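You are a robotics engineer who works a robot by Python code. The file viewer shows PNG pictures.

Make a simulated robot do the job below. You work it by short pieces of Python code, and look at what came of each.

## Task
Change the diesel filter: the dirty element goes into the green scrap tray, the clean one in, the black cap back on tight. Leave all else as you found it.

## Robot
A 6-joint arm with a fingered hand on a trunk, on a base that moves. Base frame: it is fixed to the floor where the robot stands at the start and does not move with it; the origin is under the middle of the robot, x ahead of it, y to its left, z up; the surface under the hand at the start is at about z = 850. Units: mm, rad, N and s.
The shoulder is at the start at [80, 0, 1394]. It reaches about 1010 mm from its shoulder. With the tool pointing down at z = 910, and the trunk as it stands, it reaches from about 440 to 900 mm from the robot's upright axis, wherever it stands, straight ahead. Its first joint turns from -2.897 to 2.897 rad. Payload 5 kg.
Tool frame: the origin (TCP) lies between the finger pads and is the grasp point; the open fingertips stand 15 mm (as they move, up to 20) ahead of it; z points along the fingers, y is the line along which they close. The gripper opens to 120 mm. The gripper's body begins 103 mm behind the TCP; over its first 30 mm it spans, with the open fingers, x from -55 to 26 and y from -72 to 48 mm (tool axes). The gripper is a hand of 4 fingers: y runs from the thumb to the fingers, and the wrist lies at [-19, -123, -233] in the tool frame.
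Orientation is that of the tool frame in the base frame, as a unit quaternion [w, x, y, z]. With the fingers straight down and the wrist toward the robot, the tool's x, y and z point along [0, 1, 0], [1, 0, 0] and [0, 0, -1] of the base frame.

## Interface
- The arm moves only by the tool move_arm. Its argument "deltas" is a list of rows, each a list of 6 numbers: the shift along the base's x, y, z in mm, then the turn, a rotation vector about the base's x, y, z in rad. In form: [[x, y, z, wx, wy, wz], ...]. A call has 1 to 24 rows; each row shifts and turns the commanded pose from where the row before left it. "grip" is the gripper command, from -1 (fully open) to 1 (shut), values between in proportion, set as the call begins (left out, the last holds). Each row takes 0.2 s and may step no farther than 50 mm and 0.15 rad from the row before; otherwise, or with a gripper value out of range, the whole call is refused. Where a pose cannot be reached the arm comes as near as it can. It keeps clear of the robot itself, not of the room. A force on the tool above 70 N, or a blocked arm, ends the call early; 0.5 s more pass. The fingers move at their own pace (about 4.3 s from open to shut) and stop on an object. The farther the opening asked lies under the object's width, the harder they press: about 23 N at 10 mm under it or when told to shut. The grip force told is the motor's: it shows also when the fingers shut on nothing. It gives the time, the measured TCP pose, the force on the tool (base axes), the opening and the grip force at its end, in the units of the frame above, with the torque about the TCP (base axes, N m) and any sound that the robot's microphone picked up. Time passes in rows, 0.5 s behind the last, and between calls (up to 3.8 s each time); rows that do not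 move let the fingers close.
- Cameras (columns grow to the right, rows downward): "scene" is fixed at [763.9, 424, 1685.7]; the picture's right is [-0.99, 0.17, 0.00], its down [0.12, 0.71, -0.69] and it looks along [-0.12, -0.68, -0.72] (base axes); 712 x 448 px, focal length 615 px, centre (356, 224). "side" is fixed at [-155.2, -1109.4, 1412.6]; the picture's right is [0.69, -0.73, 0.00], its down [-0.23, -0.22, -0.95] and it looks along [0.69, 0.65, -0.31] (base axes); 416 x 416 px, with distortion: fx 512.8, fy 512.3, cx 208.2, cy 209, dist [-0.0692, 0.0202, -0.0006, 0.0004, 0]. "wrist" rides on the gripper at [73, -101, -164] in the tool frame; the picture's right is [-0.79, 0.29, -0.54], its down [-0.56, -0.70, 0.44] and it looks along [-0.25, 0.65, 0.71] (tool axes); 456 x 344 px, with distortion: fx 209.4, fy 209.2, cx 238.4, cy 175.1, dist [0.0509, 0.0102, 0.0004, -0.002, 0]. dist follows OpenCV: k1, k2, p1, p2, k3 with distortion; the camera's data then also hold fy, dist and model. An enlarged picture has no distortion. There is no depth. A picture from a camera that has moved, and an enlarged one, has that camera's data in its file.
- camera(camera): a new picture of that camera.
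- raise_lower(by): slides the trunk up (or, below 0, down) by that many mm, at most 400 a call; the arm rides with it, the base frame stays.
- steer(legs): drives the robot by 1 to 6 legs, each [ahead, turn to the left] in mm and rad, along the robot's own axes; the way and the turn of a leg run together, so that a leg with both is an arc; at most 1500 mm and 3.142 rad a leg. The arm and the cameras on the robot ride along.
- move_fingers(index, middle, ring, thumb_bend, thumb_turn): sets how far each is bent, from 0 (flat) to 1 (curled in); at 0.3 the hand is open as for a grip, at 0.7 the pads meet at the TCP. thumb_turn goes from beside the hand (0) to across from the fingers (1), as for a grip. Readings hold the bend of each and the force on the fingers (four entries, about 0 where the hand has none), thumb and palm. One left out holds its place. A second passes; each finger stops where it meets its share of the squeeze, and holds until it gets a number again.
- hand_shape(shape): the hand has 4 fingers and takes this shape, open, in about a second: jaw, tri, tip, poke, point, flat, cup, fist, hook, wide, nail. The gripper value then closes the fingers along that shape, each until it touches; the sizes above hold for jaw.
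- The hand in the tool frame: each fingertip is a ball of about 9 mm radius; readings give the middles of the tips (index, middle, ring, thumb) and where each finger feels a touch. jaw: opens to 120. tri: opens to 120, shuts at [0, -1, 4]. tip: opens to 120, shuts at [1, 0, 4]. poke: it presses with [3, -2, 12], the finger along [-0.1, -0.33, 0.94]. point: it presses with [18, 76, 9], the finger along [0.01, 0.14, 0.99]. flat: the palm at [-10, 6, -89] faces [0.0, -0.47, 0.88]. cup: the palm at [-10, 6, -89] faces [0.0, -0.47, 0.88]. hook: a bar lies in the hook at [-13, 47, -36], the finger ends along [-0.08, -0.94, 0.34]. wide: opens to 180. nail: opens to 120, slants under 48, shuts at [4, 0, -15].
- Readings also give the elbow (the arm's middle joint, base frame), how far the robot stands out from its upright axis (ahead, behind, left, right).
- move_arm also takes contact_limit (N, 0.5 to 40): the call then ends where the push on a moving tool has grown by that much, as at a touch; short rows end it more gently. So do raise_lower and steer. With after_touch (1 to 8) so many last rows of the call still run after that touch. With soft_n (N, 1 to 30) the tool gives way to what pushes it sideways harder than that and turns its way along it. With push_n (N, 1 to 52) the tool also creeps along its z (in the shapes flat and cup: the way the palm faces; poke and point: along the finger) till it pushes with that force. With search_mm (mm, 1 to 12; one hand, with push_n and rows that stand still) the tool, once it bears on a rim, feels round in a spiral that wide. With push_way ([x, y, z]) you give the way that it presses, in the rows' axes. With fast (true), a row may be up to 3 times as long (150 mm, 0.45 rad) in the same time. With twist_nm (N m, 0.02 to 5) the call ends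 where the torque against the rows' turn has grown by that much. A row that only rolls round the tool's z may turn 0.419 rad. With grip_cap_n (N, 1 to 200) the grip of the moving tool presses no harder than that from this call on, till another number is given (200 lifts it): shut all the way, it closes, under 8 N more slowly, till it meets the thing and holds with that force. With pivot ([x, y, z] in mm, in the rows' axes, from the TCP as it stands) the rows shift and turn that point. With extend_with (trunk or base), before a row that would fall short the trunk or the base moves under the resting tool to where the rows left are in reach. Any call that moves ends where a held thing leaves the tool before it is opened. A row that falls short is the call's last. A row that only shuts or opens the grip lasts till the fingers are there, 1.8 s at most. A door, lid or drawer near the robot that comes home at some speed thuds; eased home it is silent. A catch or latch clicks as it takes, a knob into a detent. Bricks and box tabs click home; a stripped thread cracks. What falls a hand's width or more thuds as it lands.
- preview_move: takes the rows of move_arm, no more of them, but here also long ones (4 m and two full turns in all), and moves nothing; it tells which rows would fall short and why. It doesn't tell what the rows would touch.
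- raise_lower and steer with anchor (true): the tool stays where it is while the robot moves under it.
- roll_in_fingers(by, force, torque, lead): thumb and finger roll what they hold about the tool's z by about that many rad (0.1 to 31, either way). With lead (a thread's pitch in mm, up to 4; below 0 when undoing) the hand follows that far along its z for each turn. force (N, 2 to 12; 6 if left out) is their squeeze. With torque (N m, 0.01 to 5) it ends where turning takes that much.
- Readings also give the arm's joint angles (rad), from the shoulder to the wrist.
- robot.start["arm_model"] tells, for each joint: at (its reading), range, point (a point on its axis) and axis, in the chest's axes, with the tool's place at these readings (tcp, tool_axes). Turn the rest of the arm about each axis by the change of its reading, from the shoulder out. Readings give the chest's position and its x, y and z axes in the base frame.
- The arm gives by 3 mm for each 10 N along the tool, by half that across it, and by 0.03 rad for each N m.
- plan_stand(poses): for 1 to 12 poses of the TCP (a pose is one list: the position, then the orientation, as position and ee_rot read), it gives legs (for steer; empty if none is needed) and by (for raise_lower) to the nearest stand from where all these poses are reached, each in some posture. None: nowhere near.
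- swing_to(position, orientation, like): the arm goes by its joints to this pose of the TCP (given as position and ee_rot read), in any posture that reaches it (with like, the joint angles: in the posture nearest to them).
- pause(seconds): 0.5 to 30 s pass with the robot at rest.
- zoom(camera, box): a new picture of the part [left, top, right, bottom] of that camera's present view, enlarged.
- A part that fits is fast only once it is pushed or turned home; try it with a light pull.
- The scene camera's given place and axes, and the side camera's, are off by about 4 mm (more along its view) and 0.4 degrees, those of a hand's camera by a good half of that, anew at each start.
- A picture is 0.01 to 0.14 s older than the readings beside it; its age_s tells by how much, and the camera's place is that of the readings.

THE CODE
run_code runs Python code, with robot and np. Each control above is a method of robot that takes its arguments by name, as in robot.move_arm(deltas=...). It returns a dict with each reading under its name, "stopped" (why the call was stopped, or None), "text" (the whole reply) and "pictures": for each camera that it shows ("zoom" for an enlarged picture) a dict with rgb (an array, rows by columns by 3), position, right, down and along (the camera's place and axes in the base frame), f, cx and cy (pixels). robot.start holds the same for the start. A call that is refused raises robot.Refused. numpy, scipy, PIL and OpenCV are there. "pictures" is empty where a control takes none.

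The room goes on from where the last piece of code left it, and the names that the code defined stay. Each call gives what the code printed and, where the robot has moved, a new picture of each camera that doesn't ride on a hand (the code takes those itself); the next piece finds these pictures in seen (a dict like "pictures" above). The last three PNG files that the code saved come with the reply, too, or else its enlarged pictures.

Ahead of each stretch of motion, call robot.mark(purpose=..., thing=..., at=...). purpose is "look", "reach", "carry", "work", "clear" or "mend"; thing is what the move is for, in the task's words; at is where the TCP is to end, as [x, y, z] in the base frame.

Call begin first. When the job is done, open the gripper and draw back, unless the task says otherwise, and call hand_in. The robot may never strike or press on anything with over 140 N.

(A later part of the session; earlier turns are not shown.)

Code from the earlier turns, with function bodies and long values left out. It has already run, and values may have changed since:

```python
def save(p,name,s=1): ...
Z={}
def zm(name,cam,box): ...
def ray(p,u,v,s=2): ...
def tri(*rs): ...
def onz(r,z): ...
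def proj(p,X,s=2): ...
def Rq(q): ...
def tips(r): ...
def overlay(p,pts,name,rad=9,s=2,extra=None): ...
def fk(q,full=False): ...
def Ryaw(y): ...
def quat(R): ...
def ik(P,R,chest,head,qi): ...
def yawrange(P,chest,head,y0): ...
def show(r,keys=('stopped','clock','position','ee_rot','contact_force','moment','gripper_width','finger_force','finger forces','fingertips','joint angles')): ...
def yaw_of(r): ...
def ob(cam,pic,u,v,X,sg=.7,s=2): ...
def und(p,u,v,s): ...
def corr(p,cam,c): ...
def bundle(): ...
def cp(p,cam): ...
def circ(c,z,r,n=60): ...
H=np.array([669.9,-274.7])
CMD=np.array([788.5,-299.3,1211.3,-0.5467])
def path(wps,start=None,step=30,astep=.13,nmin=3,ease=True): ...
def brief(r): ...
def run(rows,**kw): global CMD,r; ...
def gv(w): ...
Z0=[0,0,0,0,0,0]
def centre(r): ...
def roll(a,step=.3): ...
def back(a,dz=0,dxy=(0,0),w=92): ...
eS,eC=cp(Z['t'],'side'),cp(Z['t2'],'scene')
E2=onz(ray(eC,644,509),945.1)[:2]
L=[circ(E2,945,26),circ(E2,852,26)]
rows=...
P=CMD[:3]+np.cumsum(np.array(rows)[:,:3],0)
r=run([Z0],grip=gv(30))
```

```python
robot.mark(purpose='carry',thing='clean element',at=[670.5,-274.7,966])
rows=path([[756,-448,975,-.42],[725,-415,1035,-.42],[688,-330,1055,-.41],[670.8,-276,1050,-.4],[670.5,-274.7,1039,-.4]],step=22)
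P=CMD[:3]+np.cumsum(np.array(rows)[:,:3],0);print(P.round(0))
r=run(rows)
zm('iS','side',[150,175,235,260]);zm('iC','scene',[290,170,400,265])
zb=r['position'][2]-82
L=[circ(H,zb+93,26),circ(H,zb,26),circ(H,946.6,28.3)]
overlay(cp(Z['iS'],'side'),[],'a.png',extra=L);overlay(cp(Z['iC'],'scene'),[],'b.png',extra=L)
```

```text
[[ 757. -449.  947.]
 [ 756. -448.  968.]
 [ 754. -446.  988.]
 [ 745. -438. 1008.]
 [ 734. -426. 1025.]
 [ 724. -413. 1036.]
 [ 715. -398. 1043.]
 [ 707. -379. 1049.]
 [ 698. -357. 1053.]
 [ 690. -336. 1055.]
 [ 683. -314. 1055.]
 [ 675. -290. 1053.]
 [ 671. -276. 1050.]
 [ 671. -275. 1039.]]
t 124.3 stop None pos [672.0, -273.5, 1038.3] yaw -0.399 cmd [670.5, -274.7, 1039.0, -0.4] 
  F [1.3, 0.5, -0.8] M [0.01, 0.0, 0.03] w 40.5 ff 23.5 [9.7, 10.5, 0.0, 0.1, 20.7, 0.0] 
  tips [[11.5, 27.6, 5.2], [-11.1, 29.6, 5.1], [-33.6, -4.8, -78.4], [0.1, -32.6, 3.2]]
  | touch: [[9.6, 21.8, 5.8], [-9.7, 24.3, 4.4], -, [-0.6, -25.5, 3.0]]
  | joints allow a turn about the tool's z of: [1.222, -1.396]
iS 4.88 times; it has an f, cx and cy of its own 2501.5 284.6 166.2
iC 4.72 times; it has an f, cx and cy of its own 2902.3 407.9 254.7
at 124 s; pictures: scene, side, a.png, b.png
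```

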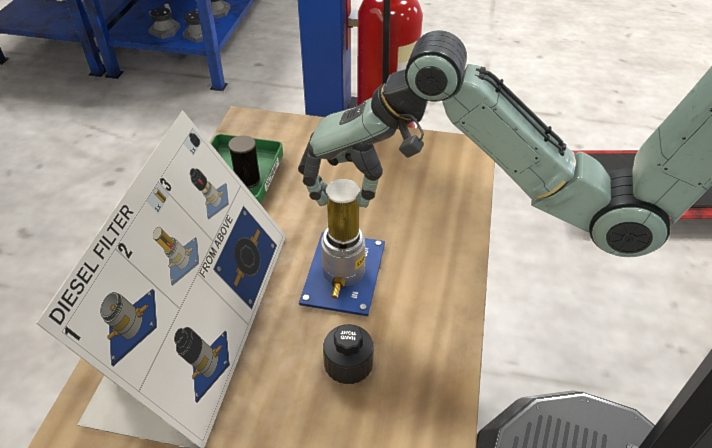

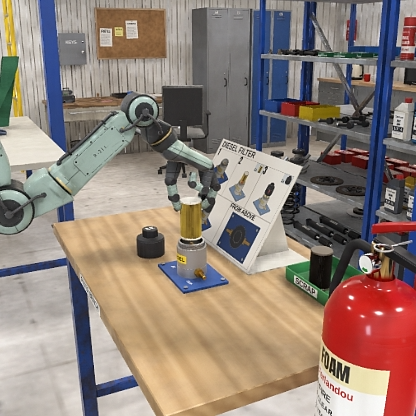

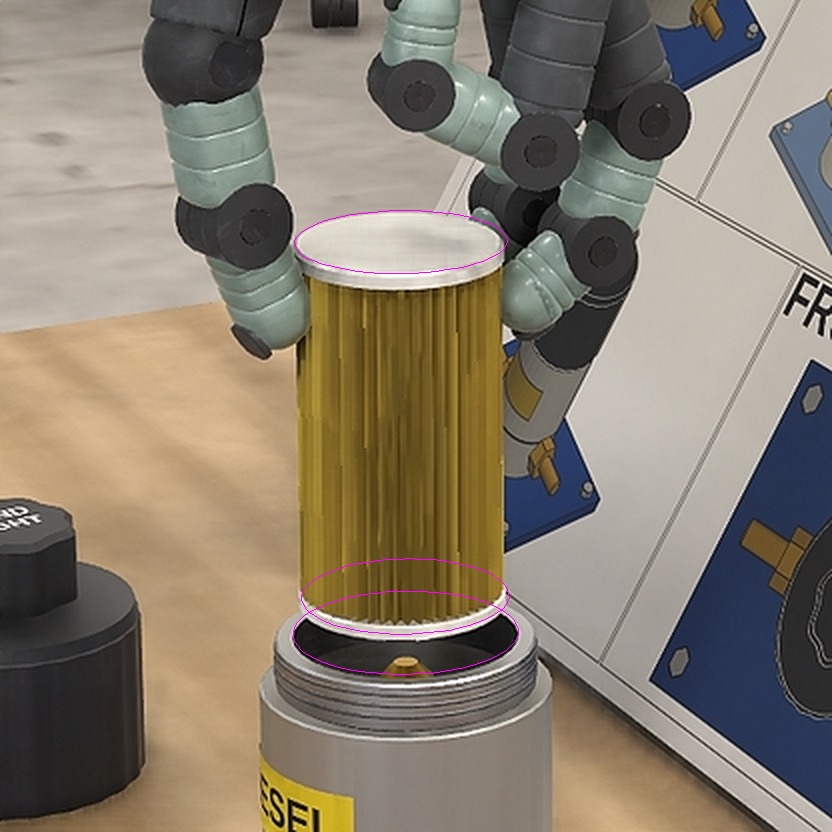

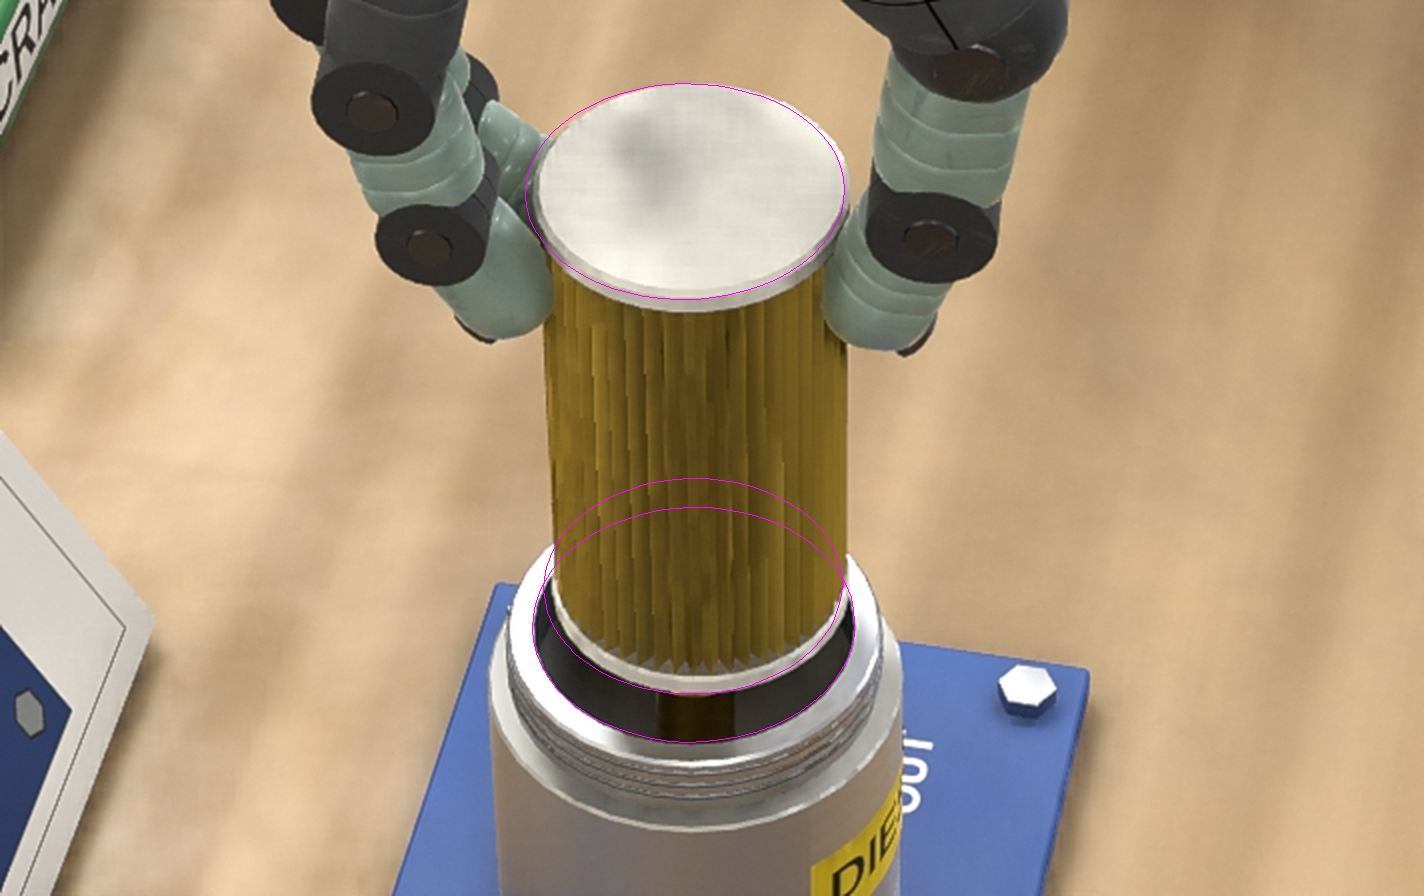

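```python
rows=[[.4,.4,-3,0,0,0],[.3,.3,-4,0,0,0]]+[[0,0,-5,0,0,0]]*12+[[0,0,-2,0,0,0]]*7
r=run(rows,contact_limit=7)
zm('iS','side',[150,195,230,275]);zm('iC','scene',[290,200,400,290])
L=[circ(H,976,26),circ(H,946.6,28.3)]
overlay(cp(Z['iS'],'side'),[],'a.png',extra=L);overlay(cp(Z['iC'],'scene'),[],'b.png',extra=L)
```

```text
t 128.8 stop stopped in row 20: the force on the tool changed by as much as was asked; the commanded pose now lies on the row's line, as far along as the tool got pos [671.8, -272.7, 966.2] yaw -0.399 cmd [671.8, -272.7, 966.2, -0.399] 
  F [0.5, 0.0, 1.9] M [0.01, -0.02, 0.01] w 40.3 ff 23.2 [10.2, 11.2, 0.0, 0.0, 21.3, 0.1] 
  tips [[11.5, 27.6, 5.2], [-10.8, 30.3, 4.0], [-33.6, -4.8, -78.4], [0.2, -32.8, 3.5]]
  | touch: [[10.5, 22.5, 4.7], [-10.7, 23.8, 4.6], -, [-0.6, -26.2, 2.4]]
  | joints allow a turn about the tool's z of: [1.571, -1.745]
  | stopped in row 20: the force on the tool changed by as much as was asked; the commanded pose now lies on the row's line, as far along as the tool got
iS 5.18 times; it has an f, cx and cy of its own 2658.5 302.7 72.6
iC 4.98 times; it has an f, cx and cy of its own 3063.5 410.8 119.5
at 129 s; pictures: scene, side, a.png, b.png
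```

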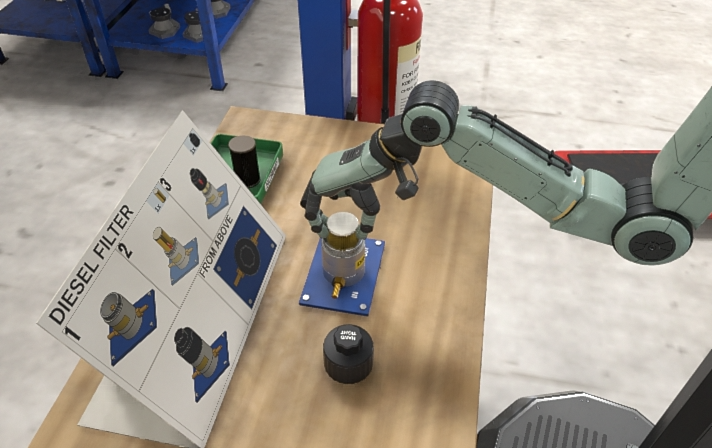

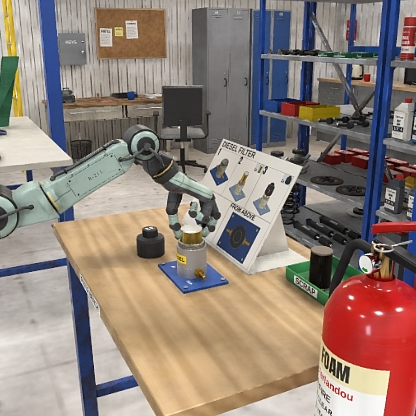

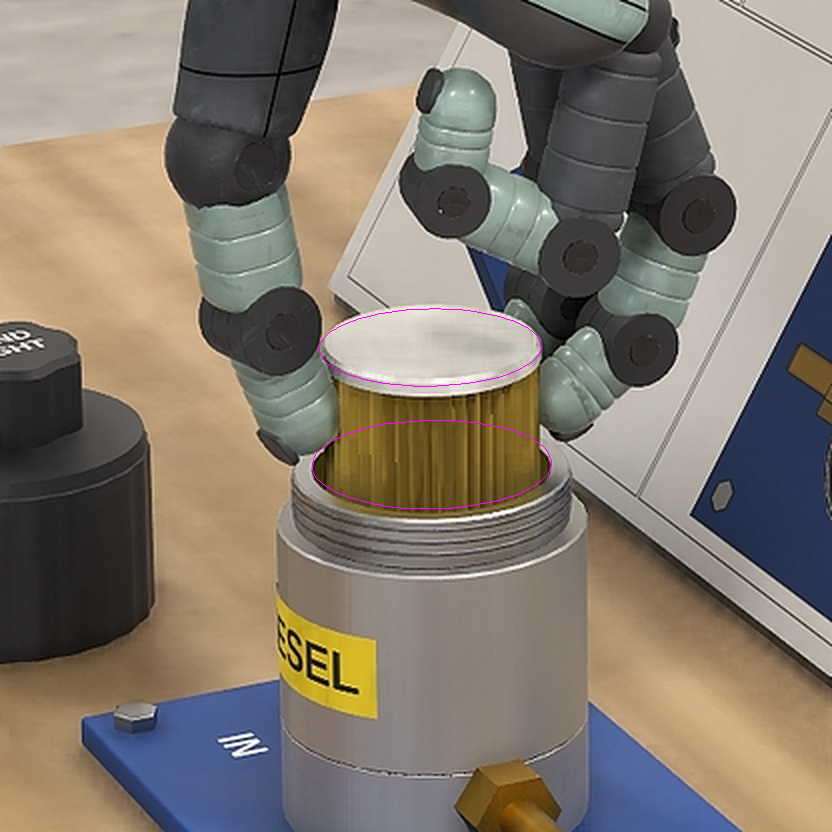

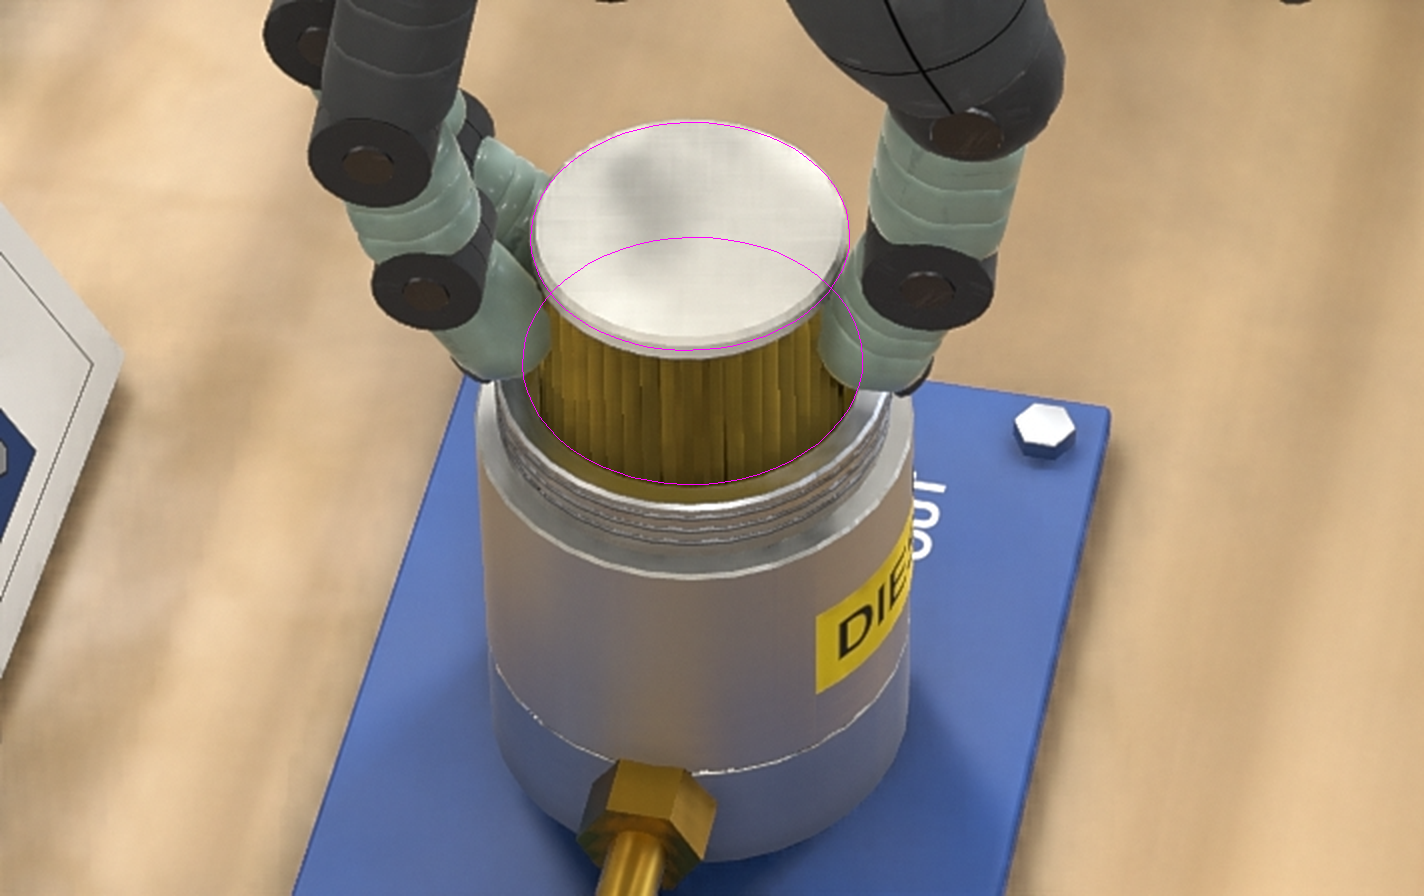

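```python
robot.mark(purpose='clear',thing='clean element',at=[671.8,-272.7,1005])
r=run([Z0],grip=gv(72))
robot.mark(purpose='reach',thing='black cap',at=[691.3,-93.6,882.6])
rows=path([[671.8,-272,1002,-.33],[681,-190,1018,.15],[690.5,-105,995,.6],[691.3,-93.8,948,.72]],step=22)
P=CMD[:3]+np.cumsum(np.array(rows)[:,:3],0);print(P.round(0))
r=run(rows,grip=gv(102))
zm('pS','side',[110,195,215,300]);zm('pC','scene',[290,280,420,400])
L=[circ([691,-92.6],852,38.5),circ([691,-92.6],898,38.5)]
overlay(cp(Z['pS'],'side'),[],'a.png',extra=L+[circ(H,976,26)]);overlay(cp(Z['pC'],'scene'),[],'b.png',extra=L)
```

```text
t 130.4 stop None pos [671.5, -273.5, 965.1] yaw -0.399 cmd [671.8, -272.7, 966.2, -0.399] 
  F [0.3, 0.3, 0.3] M [0.01, -0.02, 0.0] w 71.7 ff 0.1 [0.0, 0.0, 0.0, 0.0, 0.1, 0.1] 
  tips [[11.7, 45.3, 5.2], [-10.8, 45.0, 4.9], [-33.3, -8.8, -65.4], [0.2, -46.7, 4.2]]
  | mean force: [0.15, 0.07, 0.7]
  | joints allow a turn about the tool's z of: [1.571, -1.745]
[[ 672. -273.  980.]
 [ 672. -272. 1000.]
 [ 673. -265. 1008.]
 [ 675. -244. 1013.]
 [ 678. -217. 1017.]
 [ 681. -192. 1018.]
 [ 683. -169. 1017.]
 [ 686. -145. 1012.]
 [ 689. -123. 1006.]
 [ 690. -107.  997.]
 [ 691. -100.  984.]
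 [ 691.  -95.  961.]
 [ 691.  -94.  948.]]
t 133.4 stop None pos [690.7, -94.5, 948.1] yaw 0.721 cmd [691.3, -93.8, 948.0, 0.72] 
  F [0.2, -0.7, -0.2] M [0.02, -0.01, -0.04] w 102.7 ff 0.1 [0.0, 0.1, 0.1, 0.0, 0.0, 0.0] 
  tips [[12.1, 59.6, 4.7], [-11.1, 59.8, 4.8], [-33.3, -8.8, -65.4], [0.1, -61.6, 4.4]]
  | joints allow a turn about the tool's z of: [2.269, -0.873]
pS 3.94 times; it has an f, cx and cy of its own 2020.4 389.1 55.2
pC 3.73 times; it has an f, cx and cy of its own 2297.6 359.7 -209.1
at 133 s; pictures: scene, side, a.png, b.png
```

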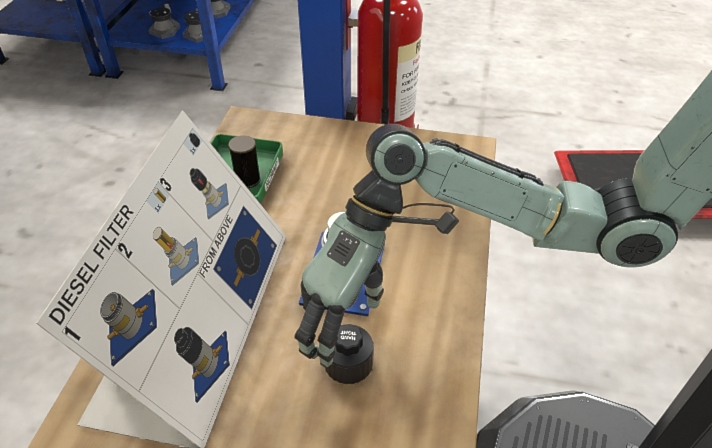

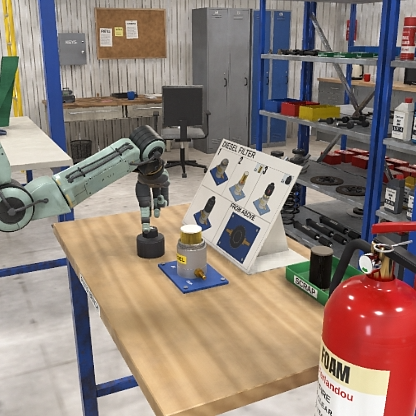

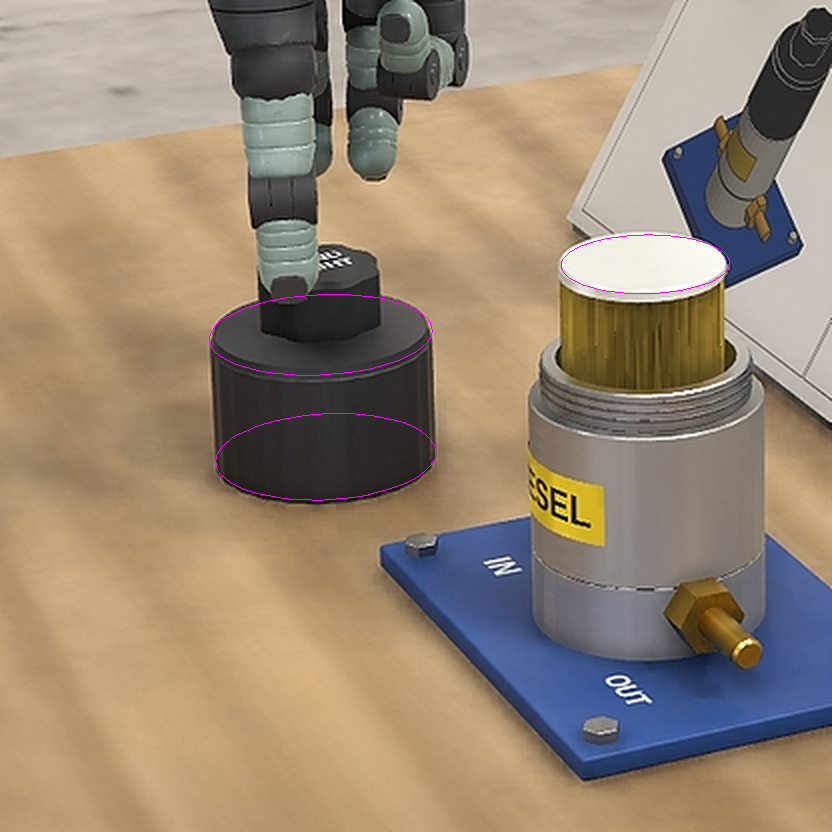

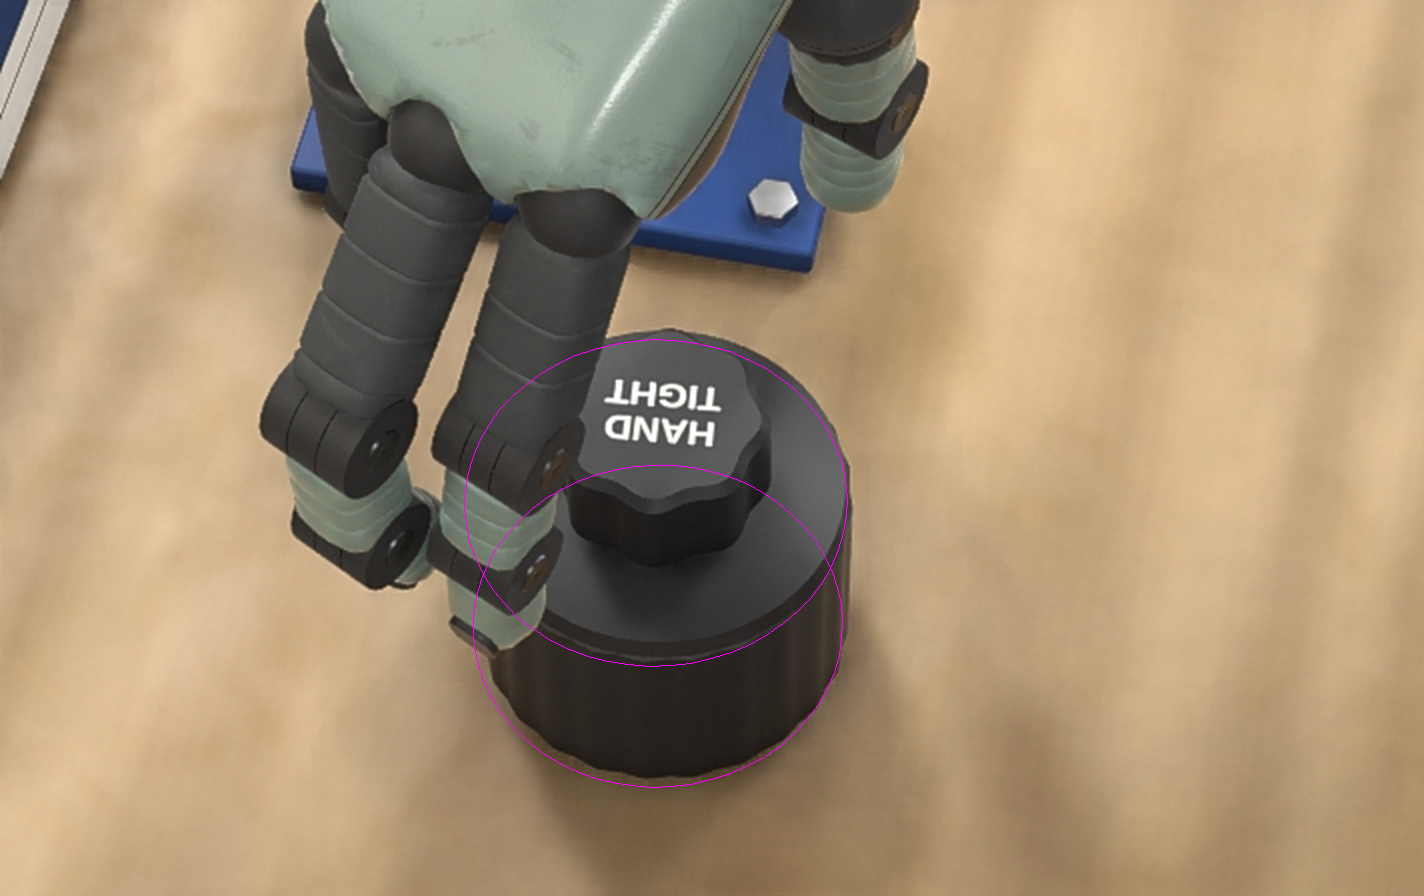

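```python
r=run(path([[691,-94.3,882.6,.78]],step=20),grip=gv(94))
r=run([Z0],grip=gv(55));print(centre(r));r_cg=r
if 60<r['gripper_width']<70 and min(r['finger forces'][0],r['finger forces'][1])>6:
    robot.mark(purpose='carry',thing='black cap',at=[670.1,-275.6,974])
    rows=path([[690,-100,950,.8],[683,-165,1020,.86],[671,-268,1030,.92],[670.1,-275.5,1018,.96]],step=22)
    P=CMD[:3]+np.cumsum(np.array(rows)[:,:3],0);print(P.round(0))
    pv=robot.preview_move(deltas=rows)['text'];print(pv)
    if pv.startswith('every'): r=run(rows)
zm('iS','side',[150,175,235,260]);zm('iC','scene',[290,170,400,265])
zb=r['position'][2]-(r_cg['position'][2]-852)
L=[circ(H,zb+46,38.5),circ(H,zb,38.5)]
overlay(cp(Z['iS'],'side'),[],'a.png',extra=L);overlay(cp(Z['iC'],'scene'),[],'b.png',extra=L)
```

```text
t 134.7 stop None pos [689.5, -93.2, 881.3] yaw 0.778 cmd [691.0, -94.3, 882.6, 0.78] 
  F [-0.2, -0.3, -0.1] M [-0.05, -0.02, 0.0] w 96.3 ff 0.1 [0.0, 0.0, 0.0, 0.2, 0.0, 0.0] 
  tips [[11.1, 56.1, 5.6], [-10.8, 55.9, 5.7], [-33.1, -9.4, -66.2], [-0.5, -57.7, 3.8]]
  | joints allow a turn about the tool's z of: [2.793, -1.396]
t 136.2 stop None pos [689.3, -93.2, 881.4] yaw 0.778 cmd [691.0, -94.3, 882.6, 0.78] 
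  F [0.0, 0.0, -0.5] M [0.0, -0.01, 0.02] w 65.5 ff 23.0 [10.0, 11.4, 0.0, 0.0, 21.1, 0.1] 
  tips [[12.5, 41.4, 5.6], [-11.1, 40.7, 5.4], [-33.0, -7.5, -71.5], [-0.4, -46.2, 3.4]]
  | mean force: [0.08, -0.02, 0.0]
  | touch: [[9.4, 34.7, 5.1], [-10.1, 35.0, 5.5], -, [-1.0, -37.7, 3.7]]
  | joints allow a turn about the tool's z of: [2.793, -1.396]
(array([ 1.971 , -1.7993]), np.float64(44.46393967477854), array([686.635 , -93.0585, 881.4101]))
[[ 691.  -94.  894.]
 [ 691.  -96.  917.]
 [ 690.  -98.  938.]
 [ 690. -102.  957.]
 [ 689. -112.  977.]
 [ 687. -128.  996.]
 [ 685. -146. 1011.]
 [ 683. -164. 1020.]
 [ 681. -184. 1023.]
 [ 678. -208. 1026.]
 [ 675. -232. 1028.]
 [ 673. -254. 1030.]
 [ 671. -270. 1029.]
 [ 670. -276. 1018.]]
every row is in reach
fingertips at the last pose, as now bent (base frame): [[683.0, -236.0, 1012.0], [702.0, -249.0, 1012.0], [692.0, -302.0, 1088.0], [643.0, -313.0, 1013.0]]
t 139.6 stop None pos [669.1, -275.1, 1018.4] yaw 0.957 cmd [670.1, -275.5, 1018.0, 0.96] 
  F [0.5, -0.1, -1.3] M [0.01, 0.03, 0.0] w 64.5 ff 21.4 [9.4, 10.8, 0.0, 0.0, 19.9, 0.0] 
  tips [[12.0, 40.1, 5.6], [-11.1, 40.7, 5.4], [-33.3, -4.7, -78.4], [0.0, -46.6, 4.1]]
  | touch: [[10.5, 34.2, 5.2], [-10.2, 35.0, 4.4], -, [-1.7, -38.3, 4.0]]
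  | joints allow a turn about the tool's z of: [2.618, 0.0]
iS 4.88 times; it has an f, cx and cy of its own 2501.5 284.6 166.2
iC 4.72 times; it has an f, cx and cy of its own 2902.3 407.9 254.7
at 140 s; pictures: scene, side, a.png, b.png
```

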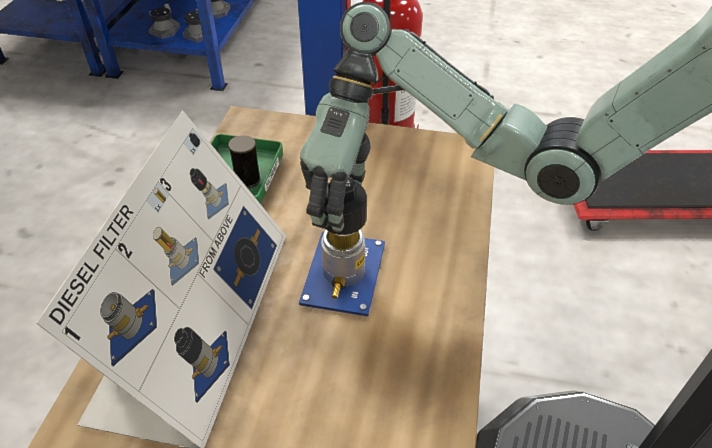

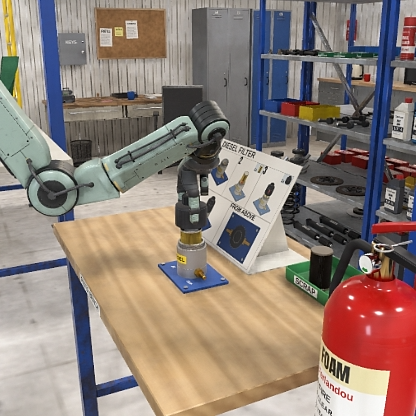

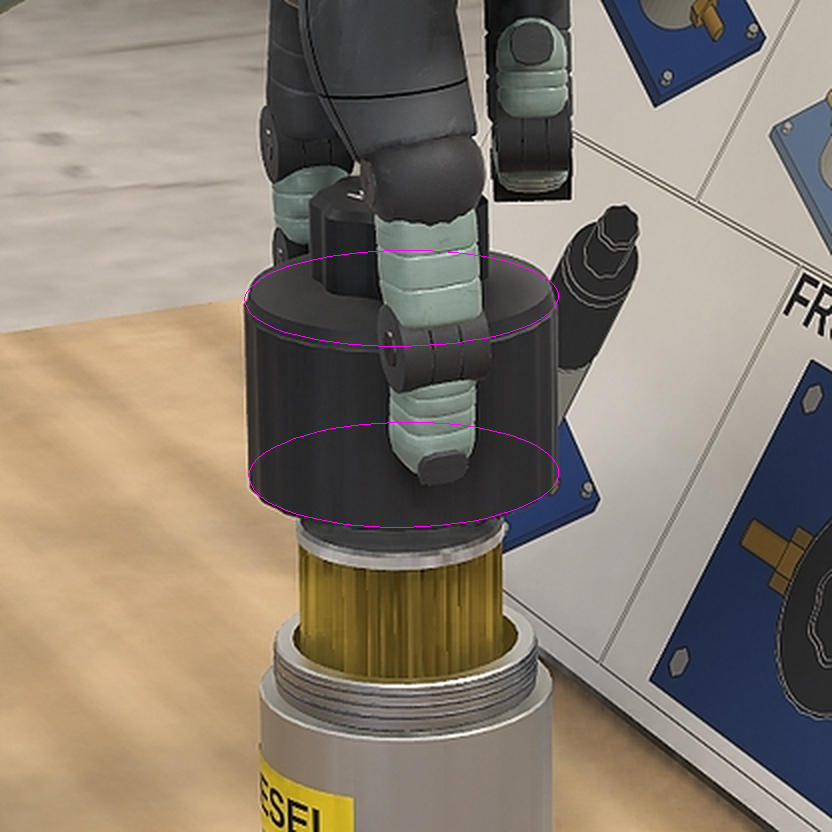

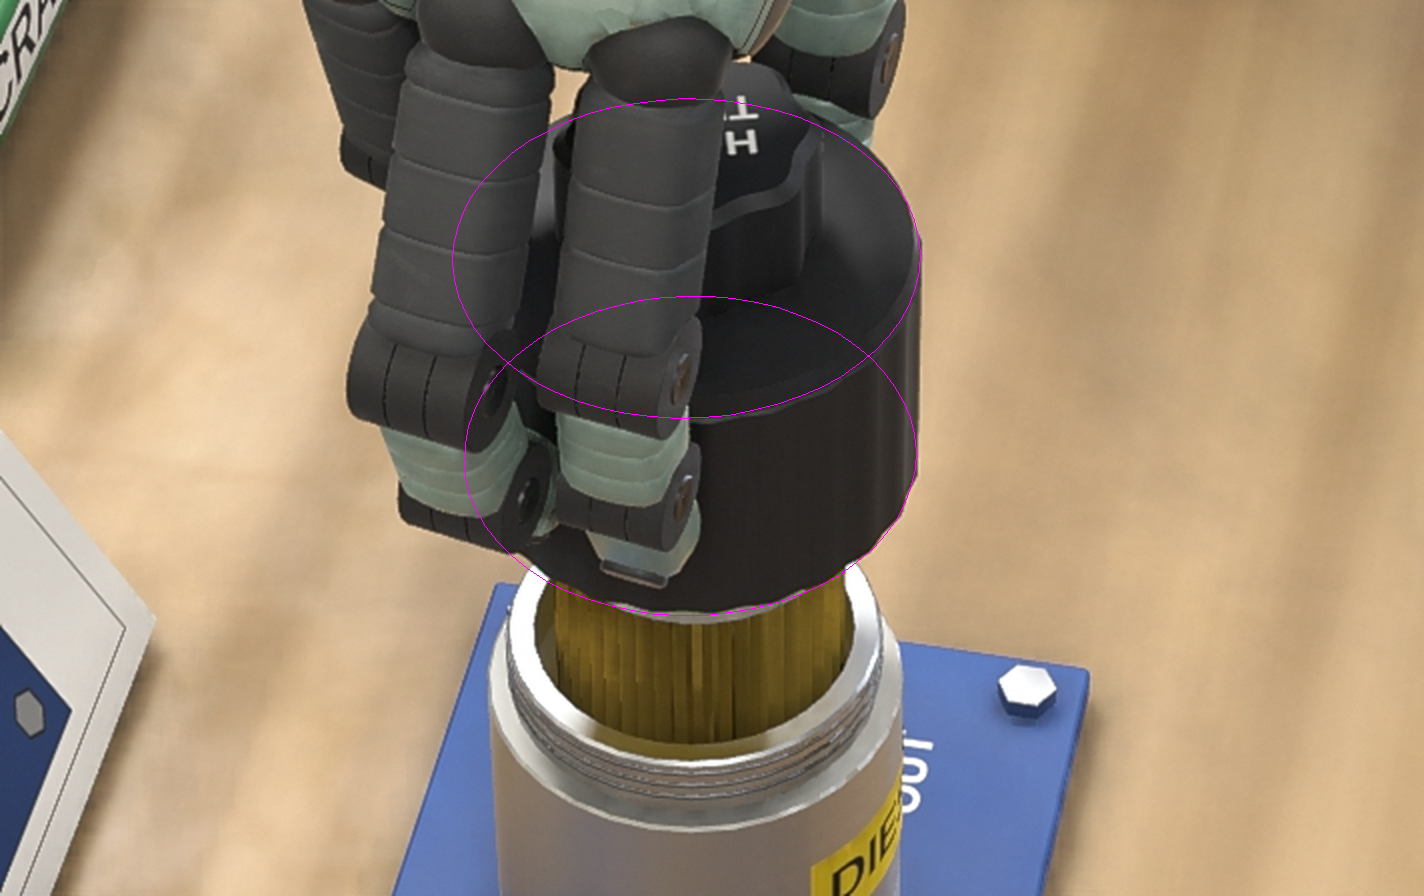

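```python
rows=[[0,0,-5,0,0,.24/7]]*7+[[0,0,-1.5,0,0,0]]*11
r=run(rows,contact_limit=4)
zm('iS','side',[150,175,240,265]);zm('iC','scene',[290,180,400,275])
zb=r['position'][2]-29.4;print(zb)
L=[circ(H,zb+46,38.5),circ(H,zb,38.5)]
overlay(cp(Z['iS'],'side'),[],'a.png',extra=L);overlay(cp(Z['iC'],'scene'),[],'b.png',extra=L)
```

```text
t 143.1 stop stopped in row 15: the force on the tool changed by as much as was asked; the commanded pose now lies on the row's line, as far along as the tool got pos [669.8, -275.6, 972.1] yaw 1.192 cmd [669.8, -275.6, 972.1, 1.192] 
  F [-0.8, 3.1, -1.7] M [-0.08, -0.02, -0.04] w 64.0 ff 21.4 [11.1, 12.0, 0.0, 0.0, 19.5, 0.1] 
  tips [[10.9, 40.9, 4.7], [-11.1, 40.7, 5.4], [-33.3, -4.7, -78.4], [1.1, -45.3, 2.8]]
  | touch: [[10.4, 34.6, 4.6], [-10.1, 35.7, 5.4], -, [-0.8, -37.9, 2.3]]
  | joints allow a turn about the tool's z of: [3.142, 0.0]
  | stopped in row 15: the force on the tool changed by as much as was asked; the commanded pose now lies on the row's line, as far along as the tool got
iS 4.61 times; it has an f, cx and cy of its own 2364.2 268.8 157.1
iC 4.72 times; it has an f, cx and cy of its own 2902.3 407.9 207.5
942.7
at 143 s; pictures: scene, side, a.png, b.png
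```

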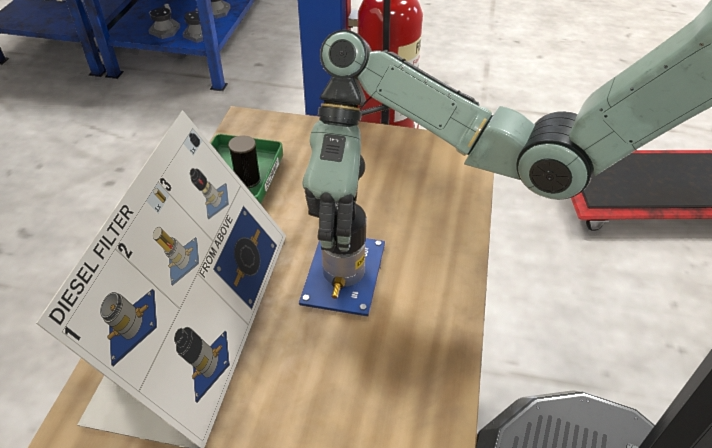

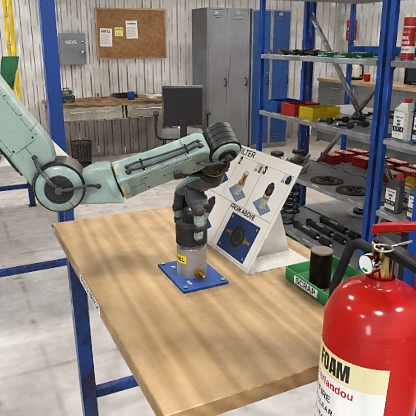

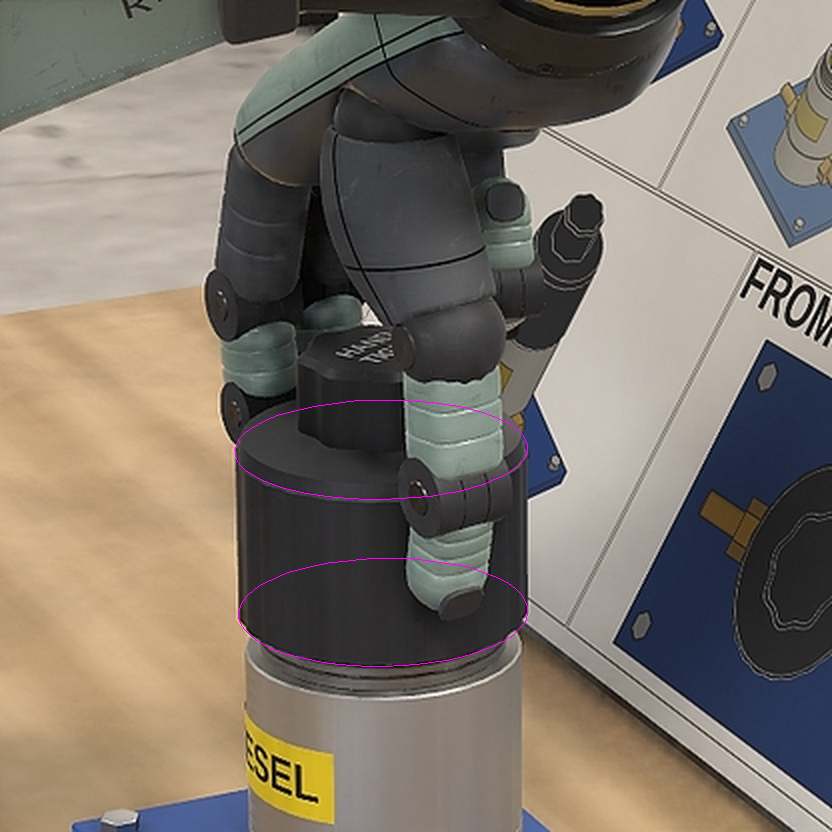

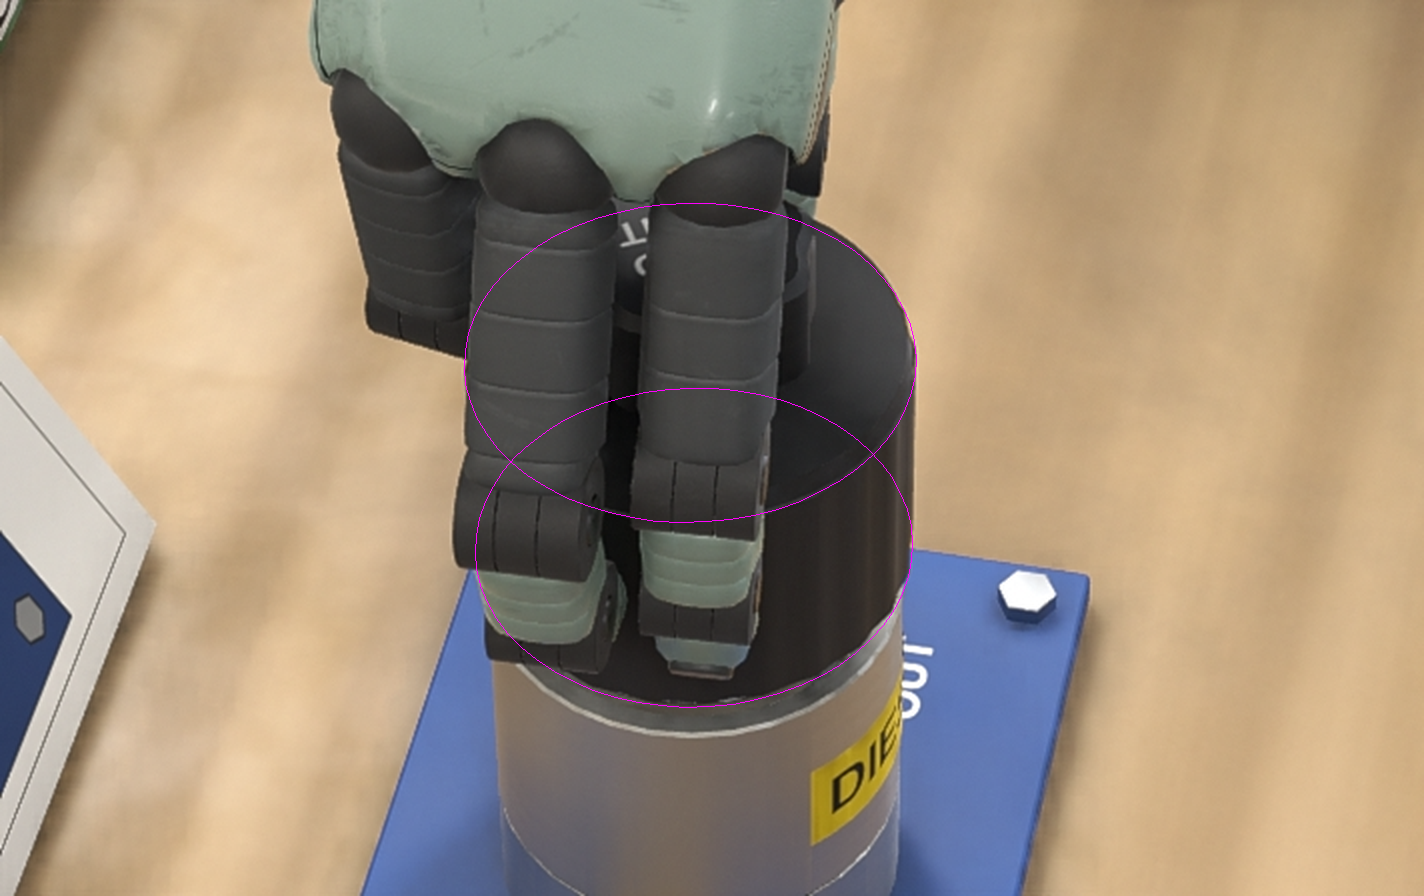

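```python
robot.mark(purpose='work',thing='black cap',at=[670,-275.4,969])
z=CMD[2]
r=run(path([[669.9,-275.0,z-1.8,0.8],[670.0,-275.6,z-3.2,-1.85]],astep=.145)+[Z0],twist_nm=0.4)
TIGHT=1.192-CMD[3]
zm('iS','side',[150,175,240,265]);zm('iC','scene',[290,180,400,275])
zb=942.9-TIGHT/2/np.pi*3;print(zb)
L=[circ(H,zb,38.5)]
overlay(cp(Z['iS'],'side'),[],'a.png',extra=L);overlay(cp(Z['iC'],'scene'),[],'b.png',extra=L)
```

```text
t 147.9 stop None pos [669.9, -275.3, 971.2] yaw -1.850 cmd [670.0, -275.6, 968.9, -1.85] 
  F [4.2, -0.3, 2.5] M [0.12, -0.03, 0.03] w 64.1 ff 20.9 [10.3, 10.8, 0.0, 0.1, 20.8, 0.0] 
  tips [[11.9, 40.2, 4.5], [-11.1, 40.7, 5.4], [-33.3, -4.7, -78.4], [0.2, -44.5, 3.0]]
  | touch: [[9.9, 34.1, 5.0], [-9.8, 35.5, 5.1], -, [-0.8, -39.0, 2.7]]
  | joints allow a turn about the tool's z of: [0.0, -3.142]
iS 4.61 times; it has an f, cx and cy of its own 2364.2 268.8 157.1
iC 4.72 times; it has an f, cx and cy of its own 2902.3 407.9 207.5
941.4475519893433
at 148 s; pictures: scene, side, a.png, b.png
```

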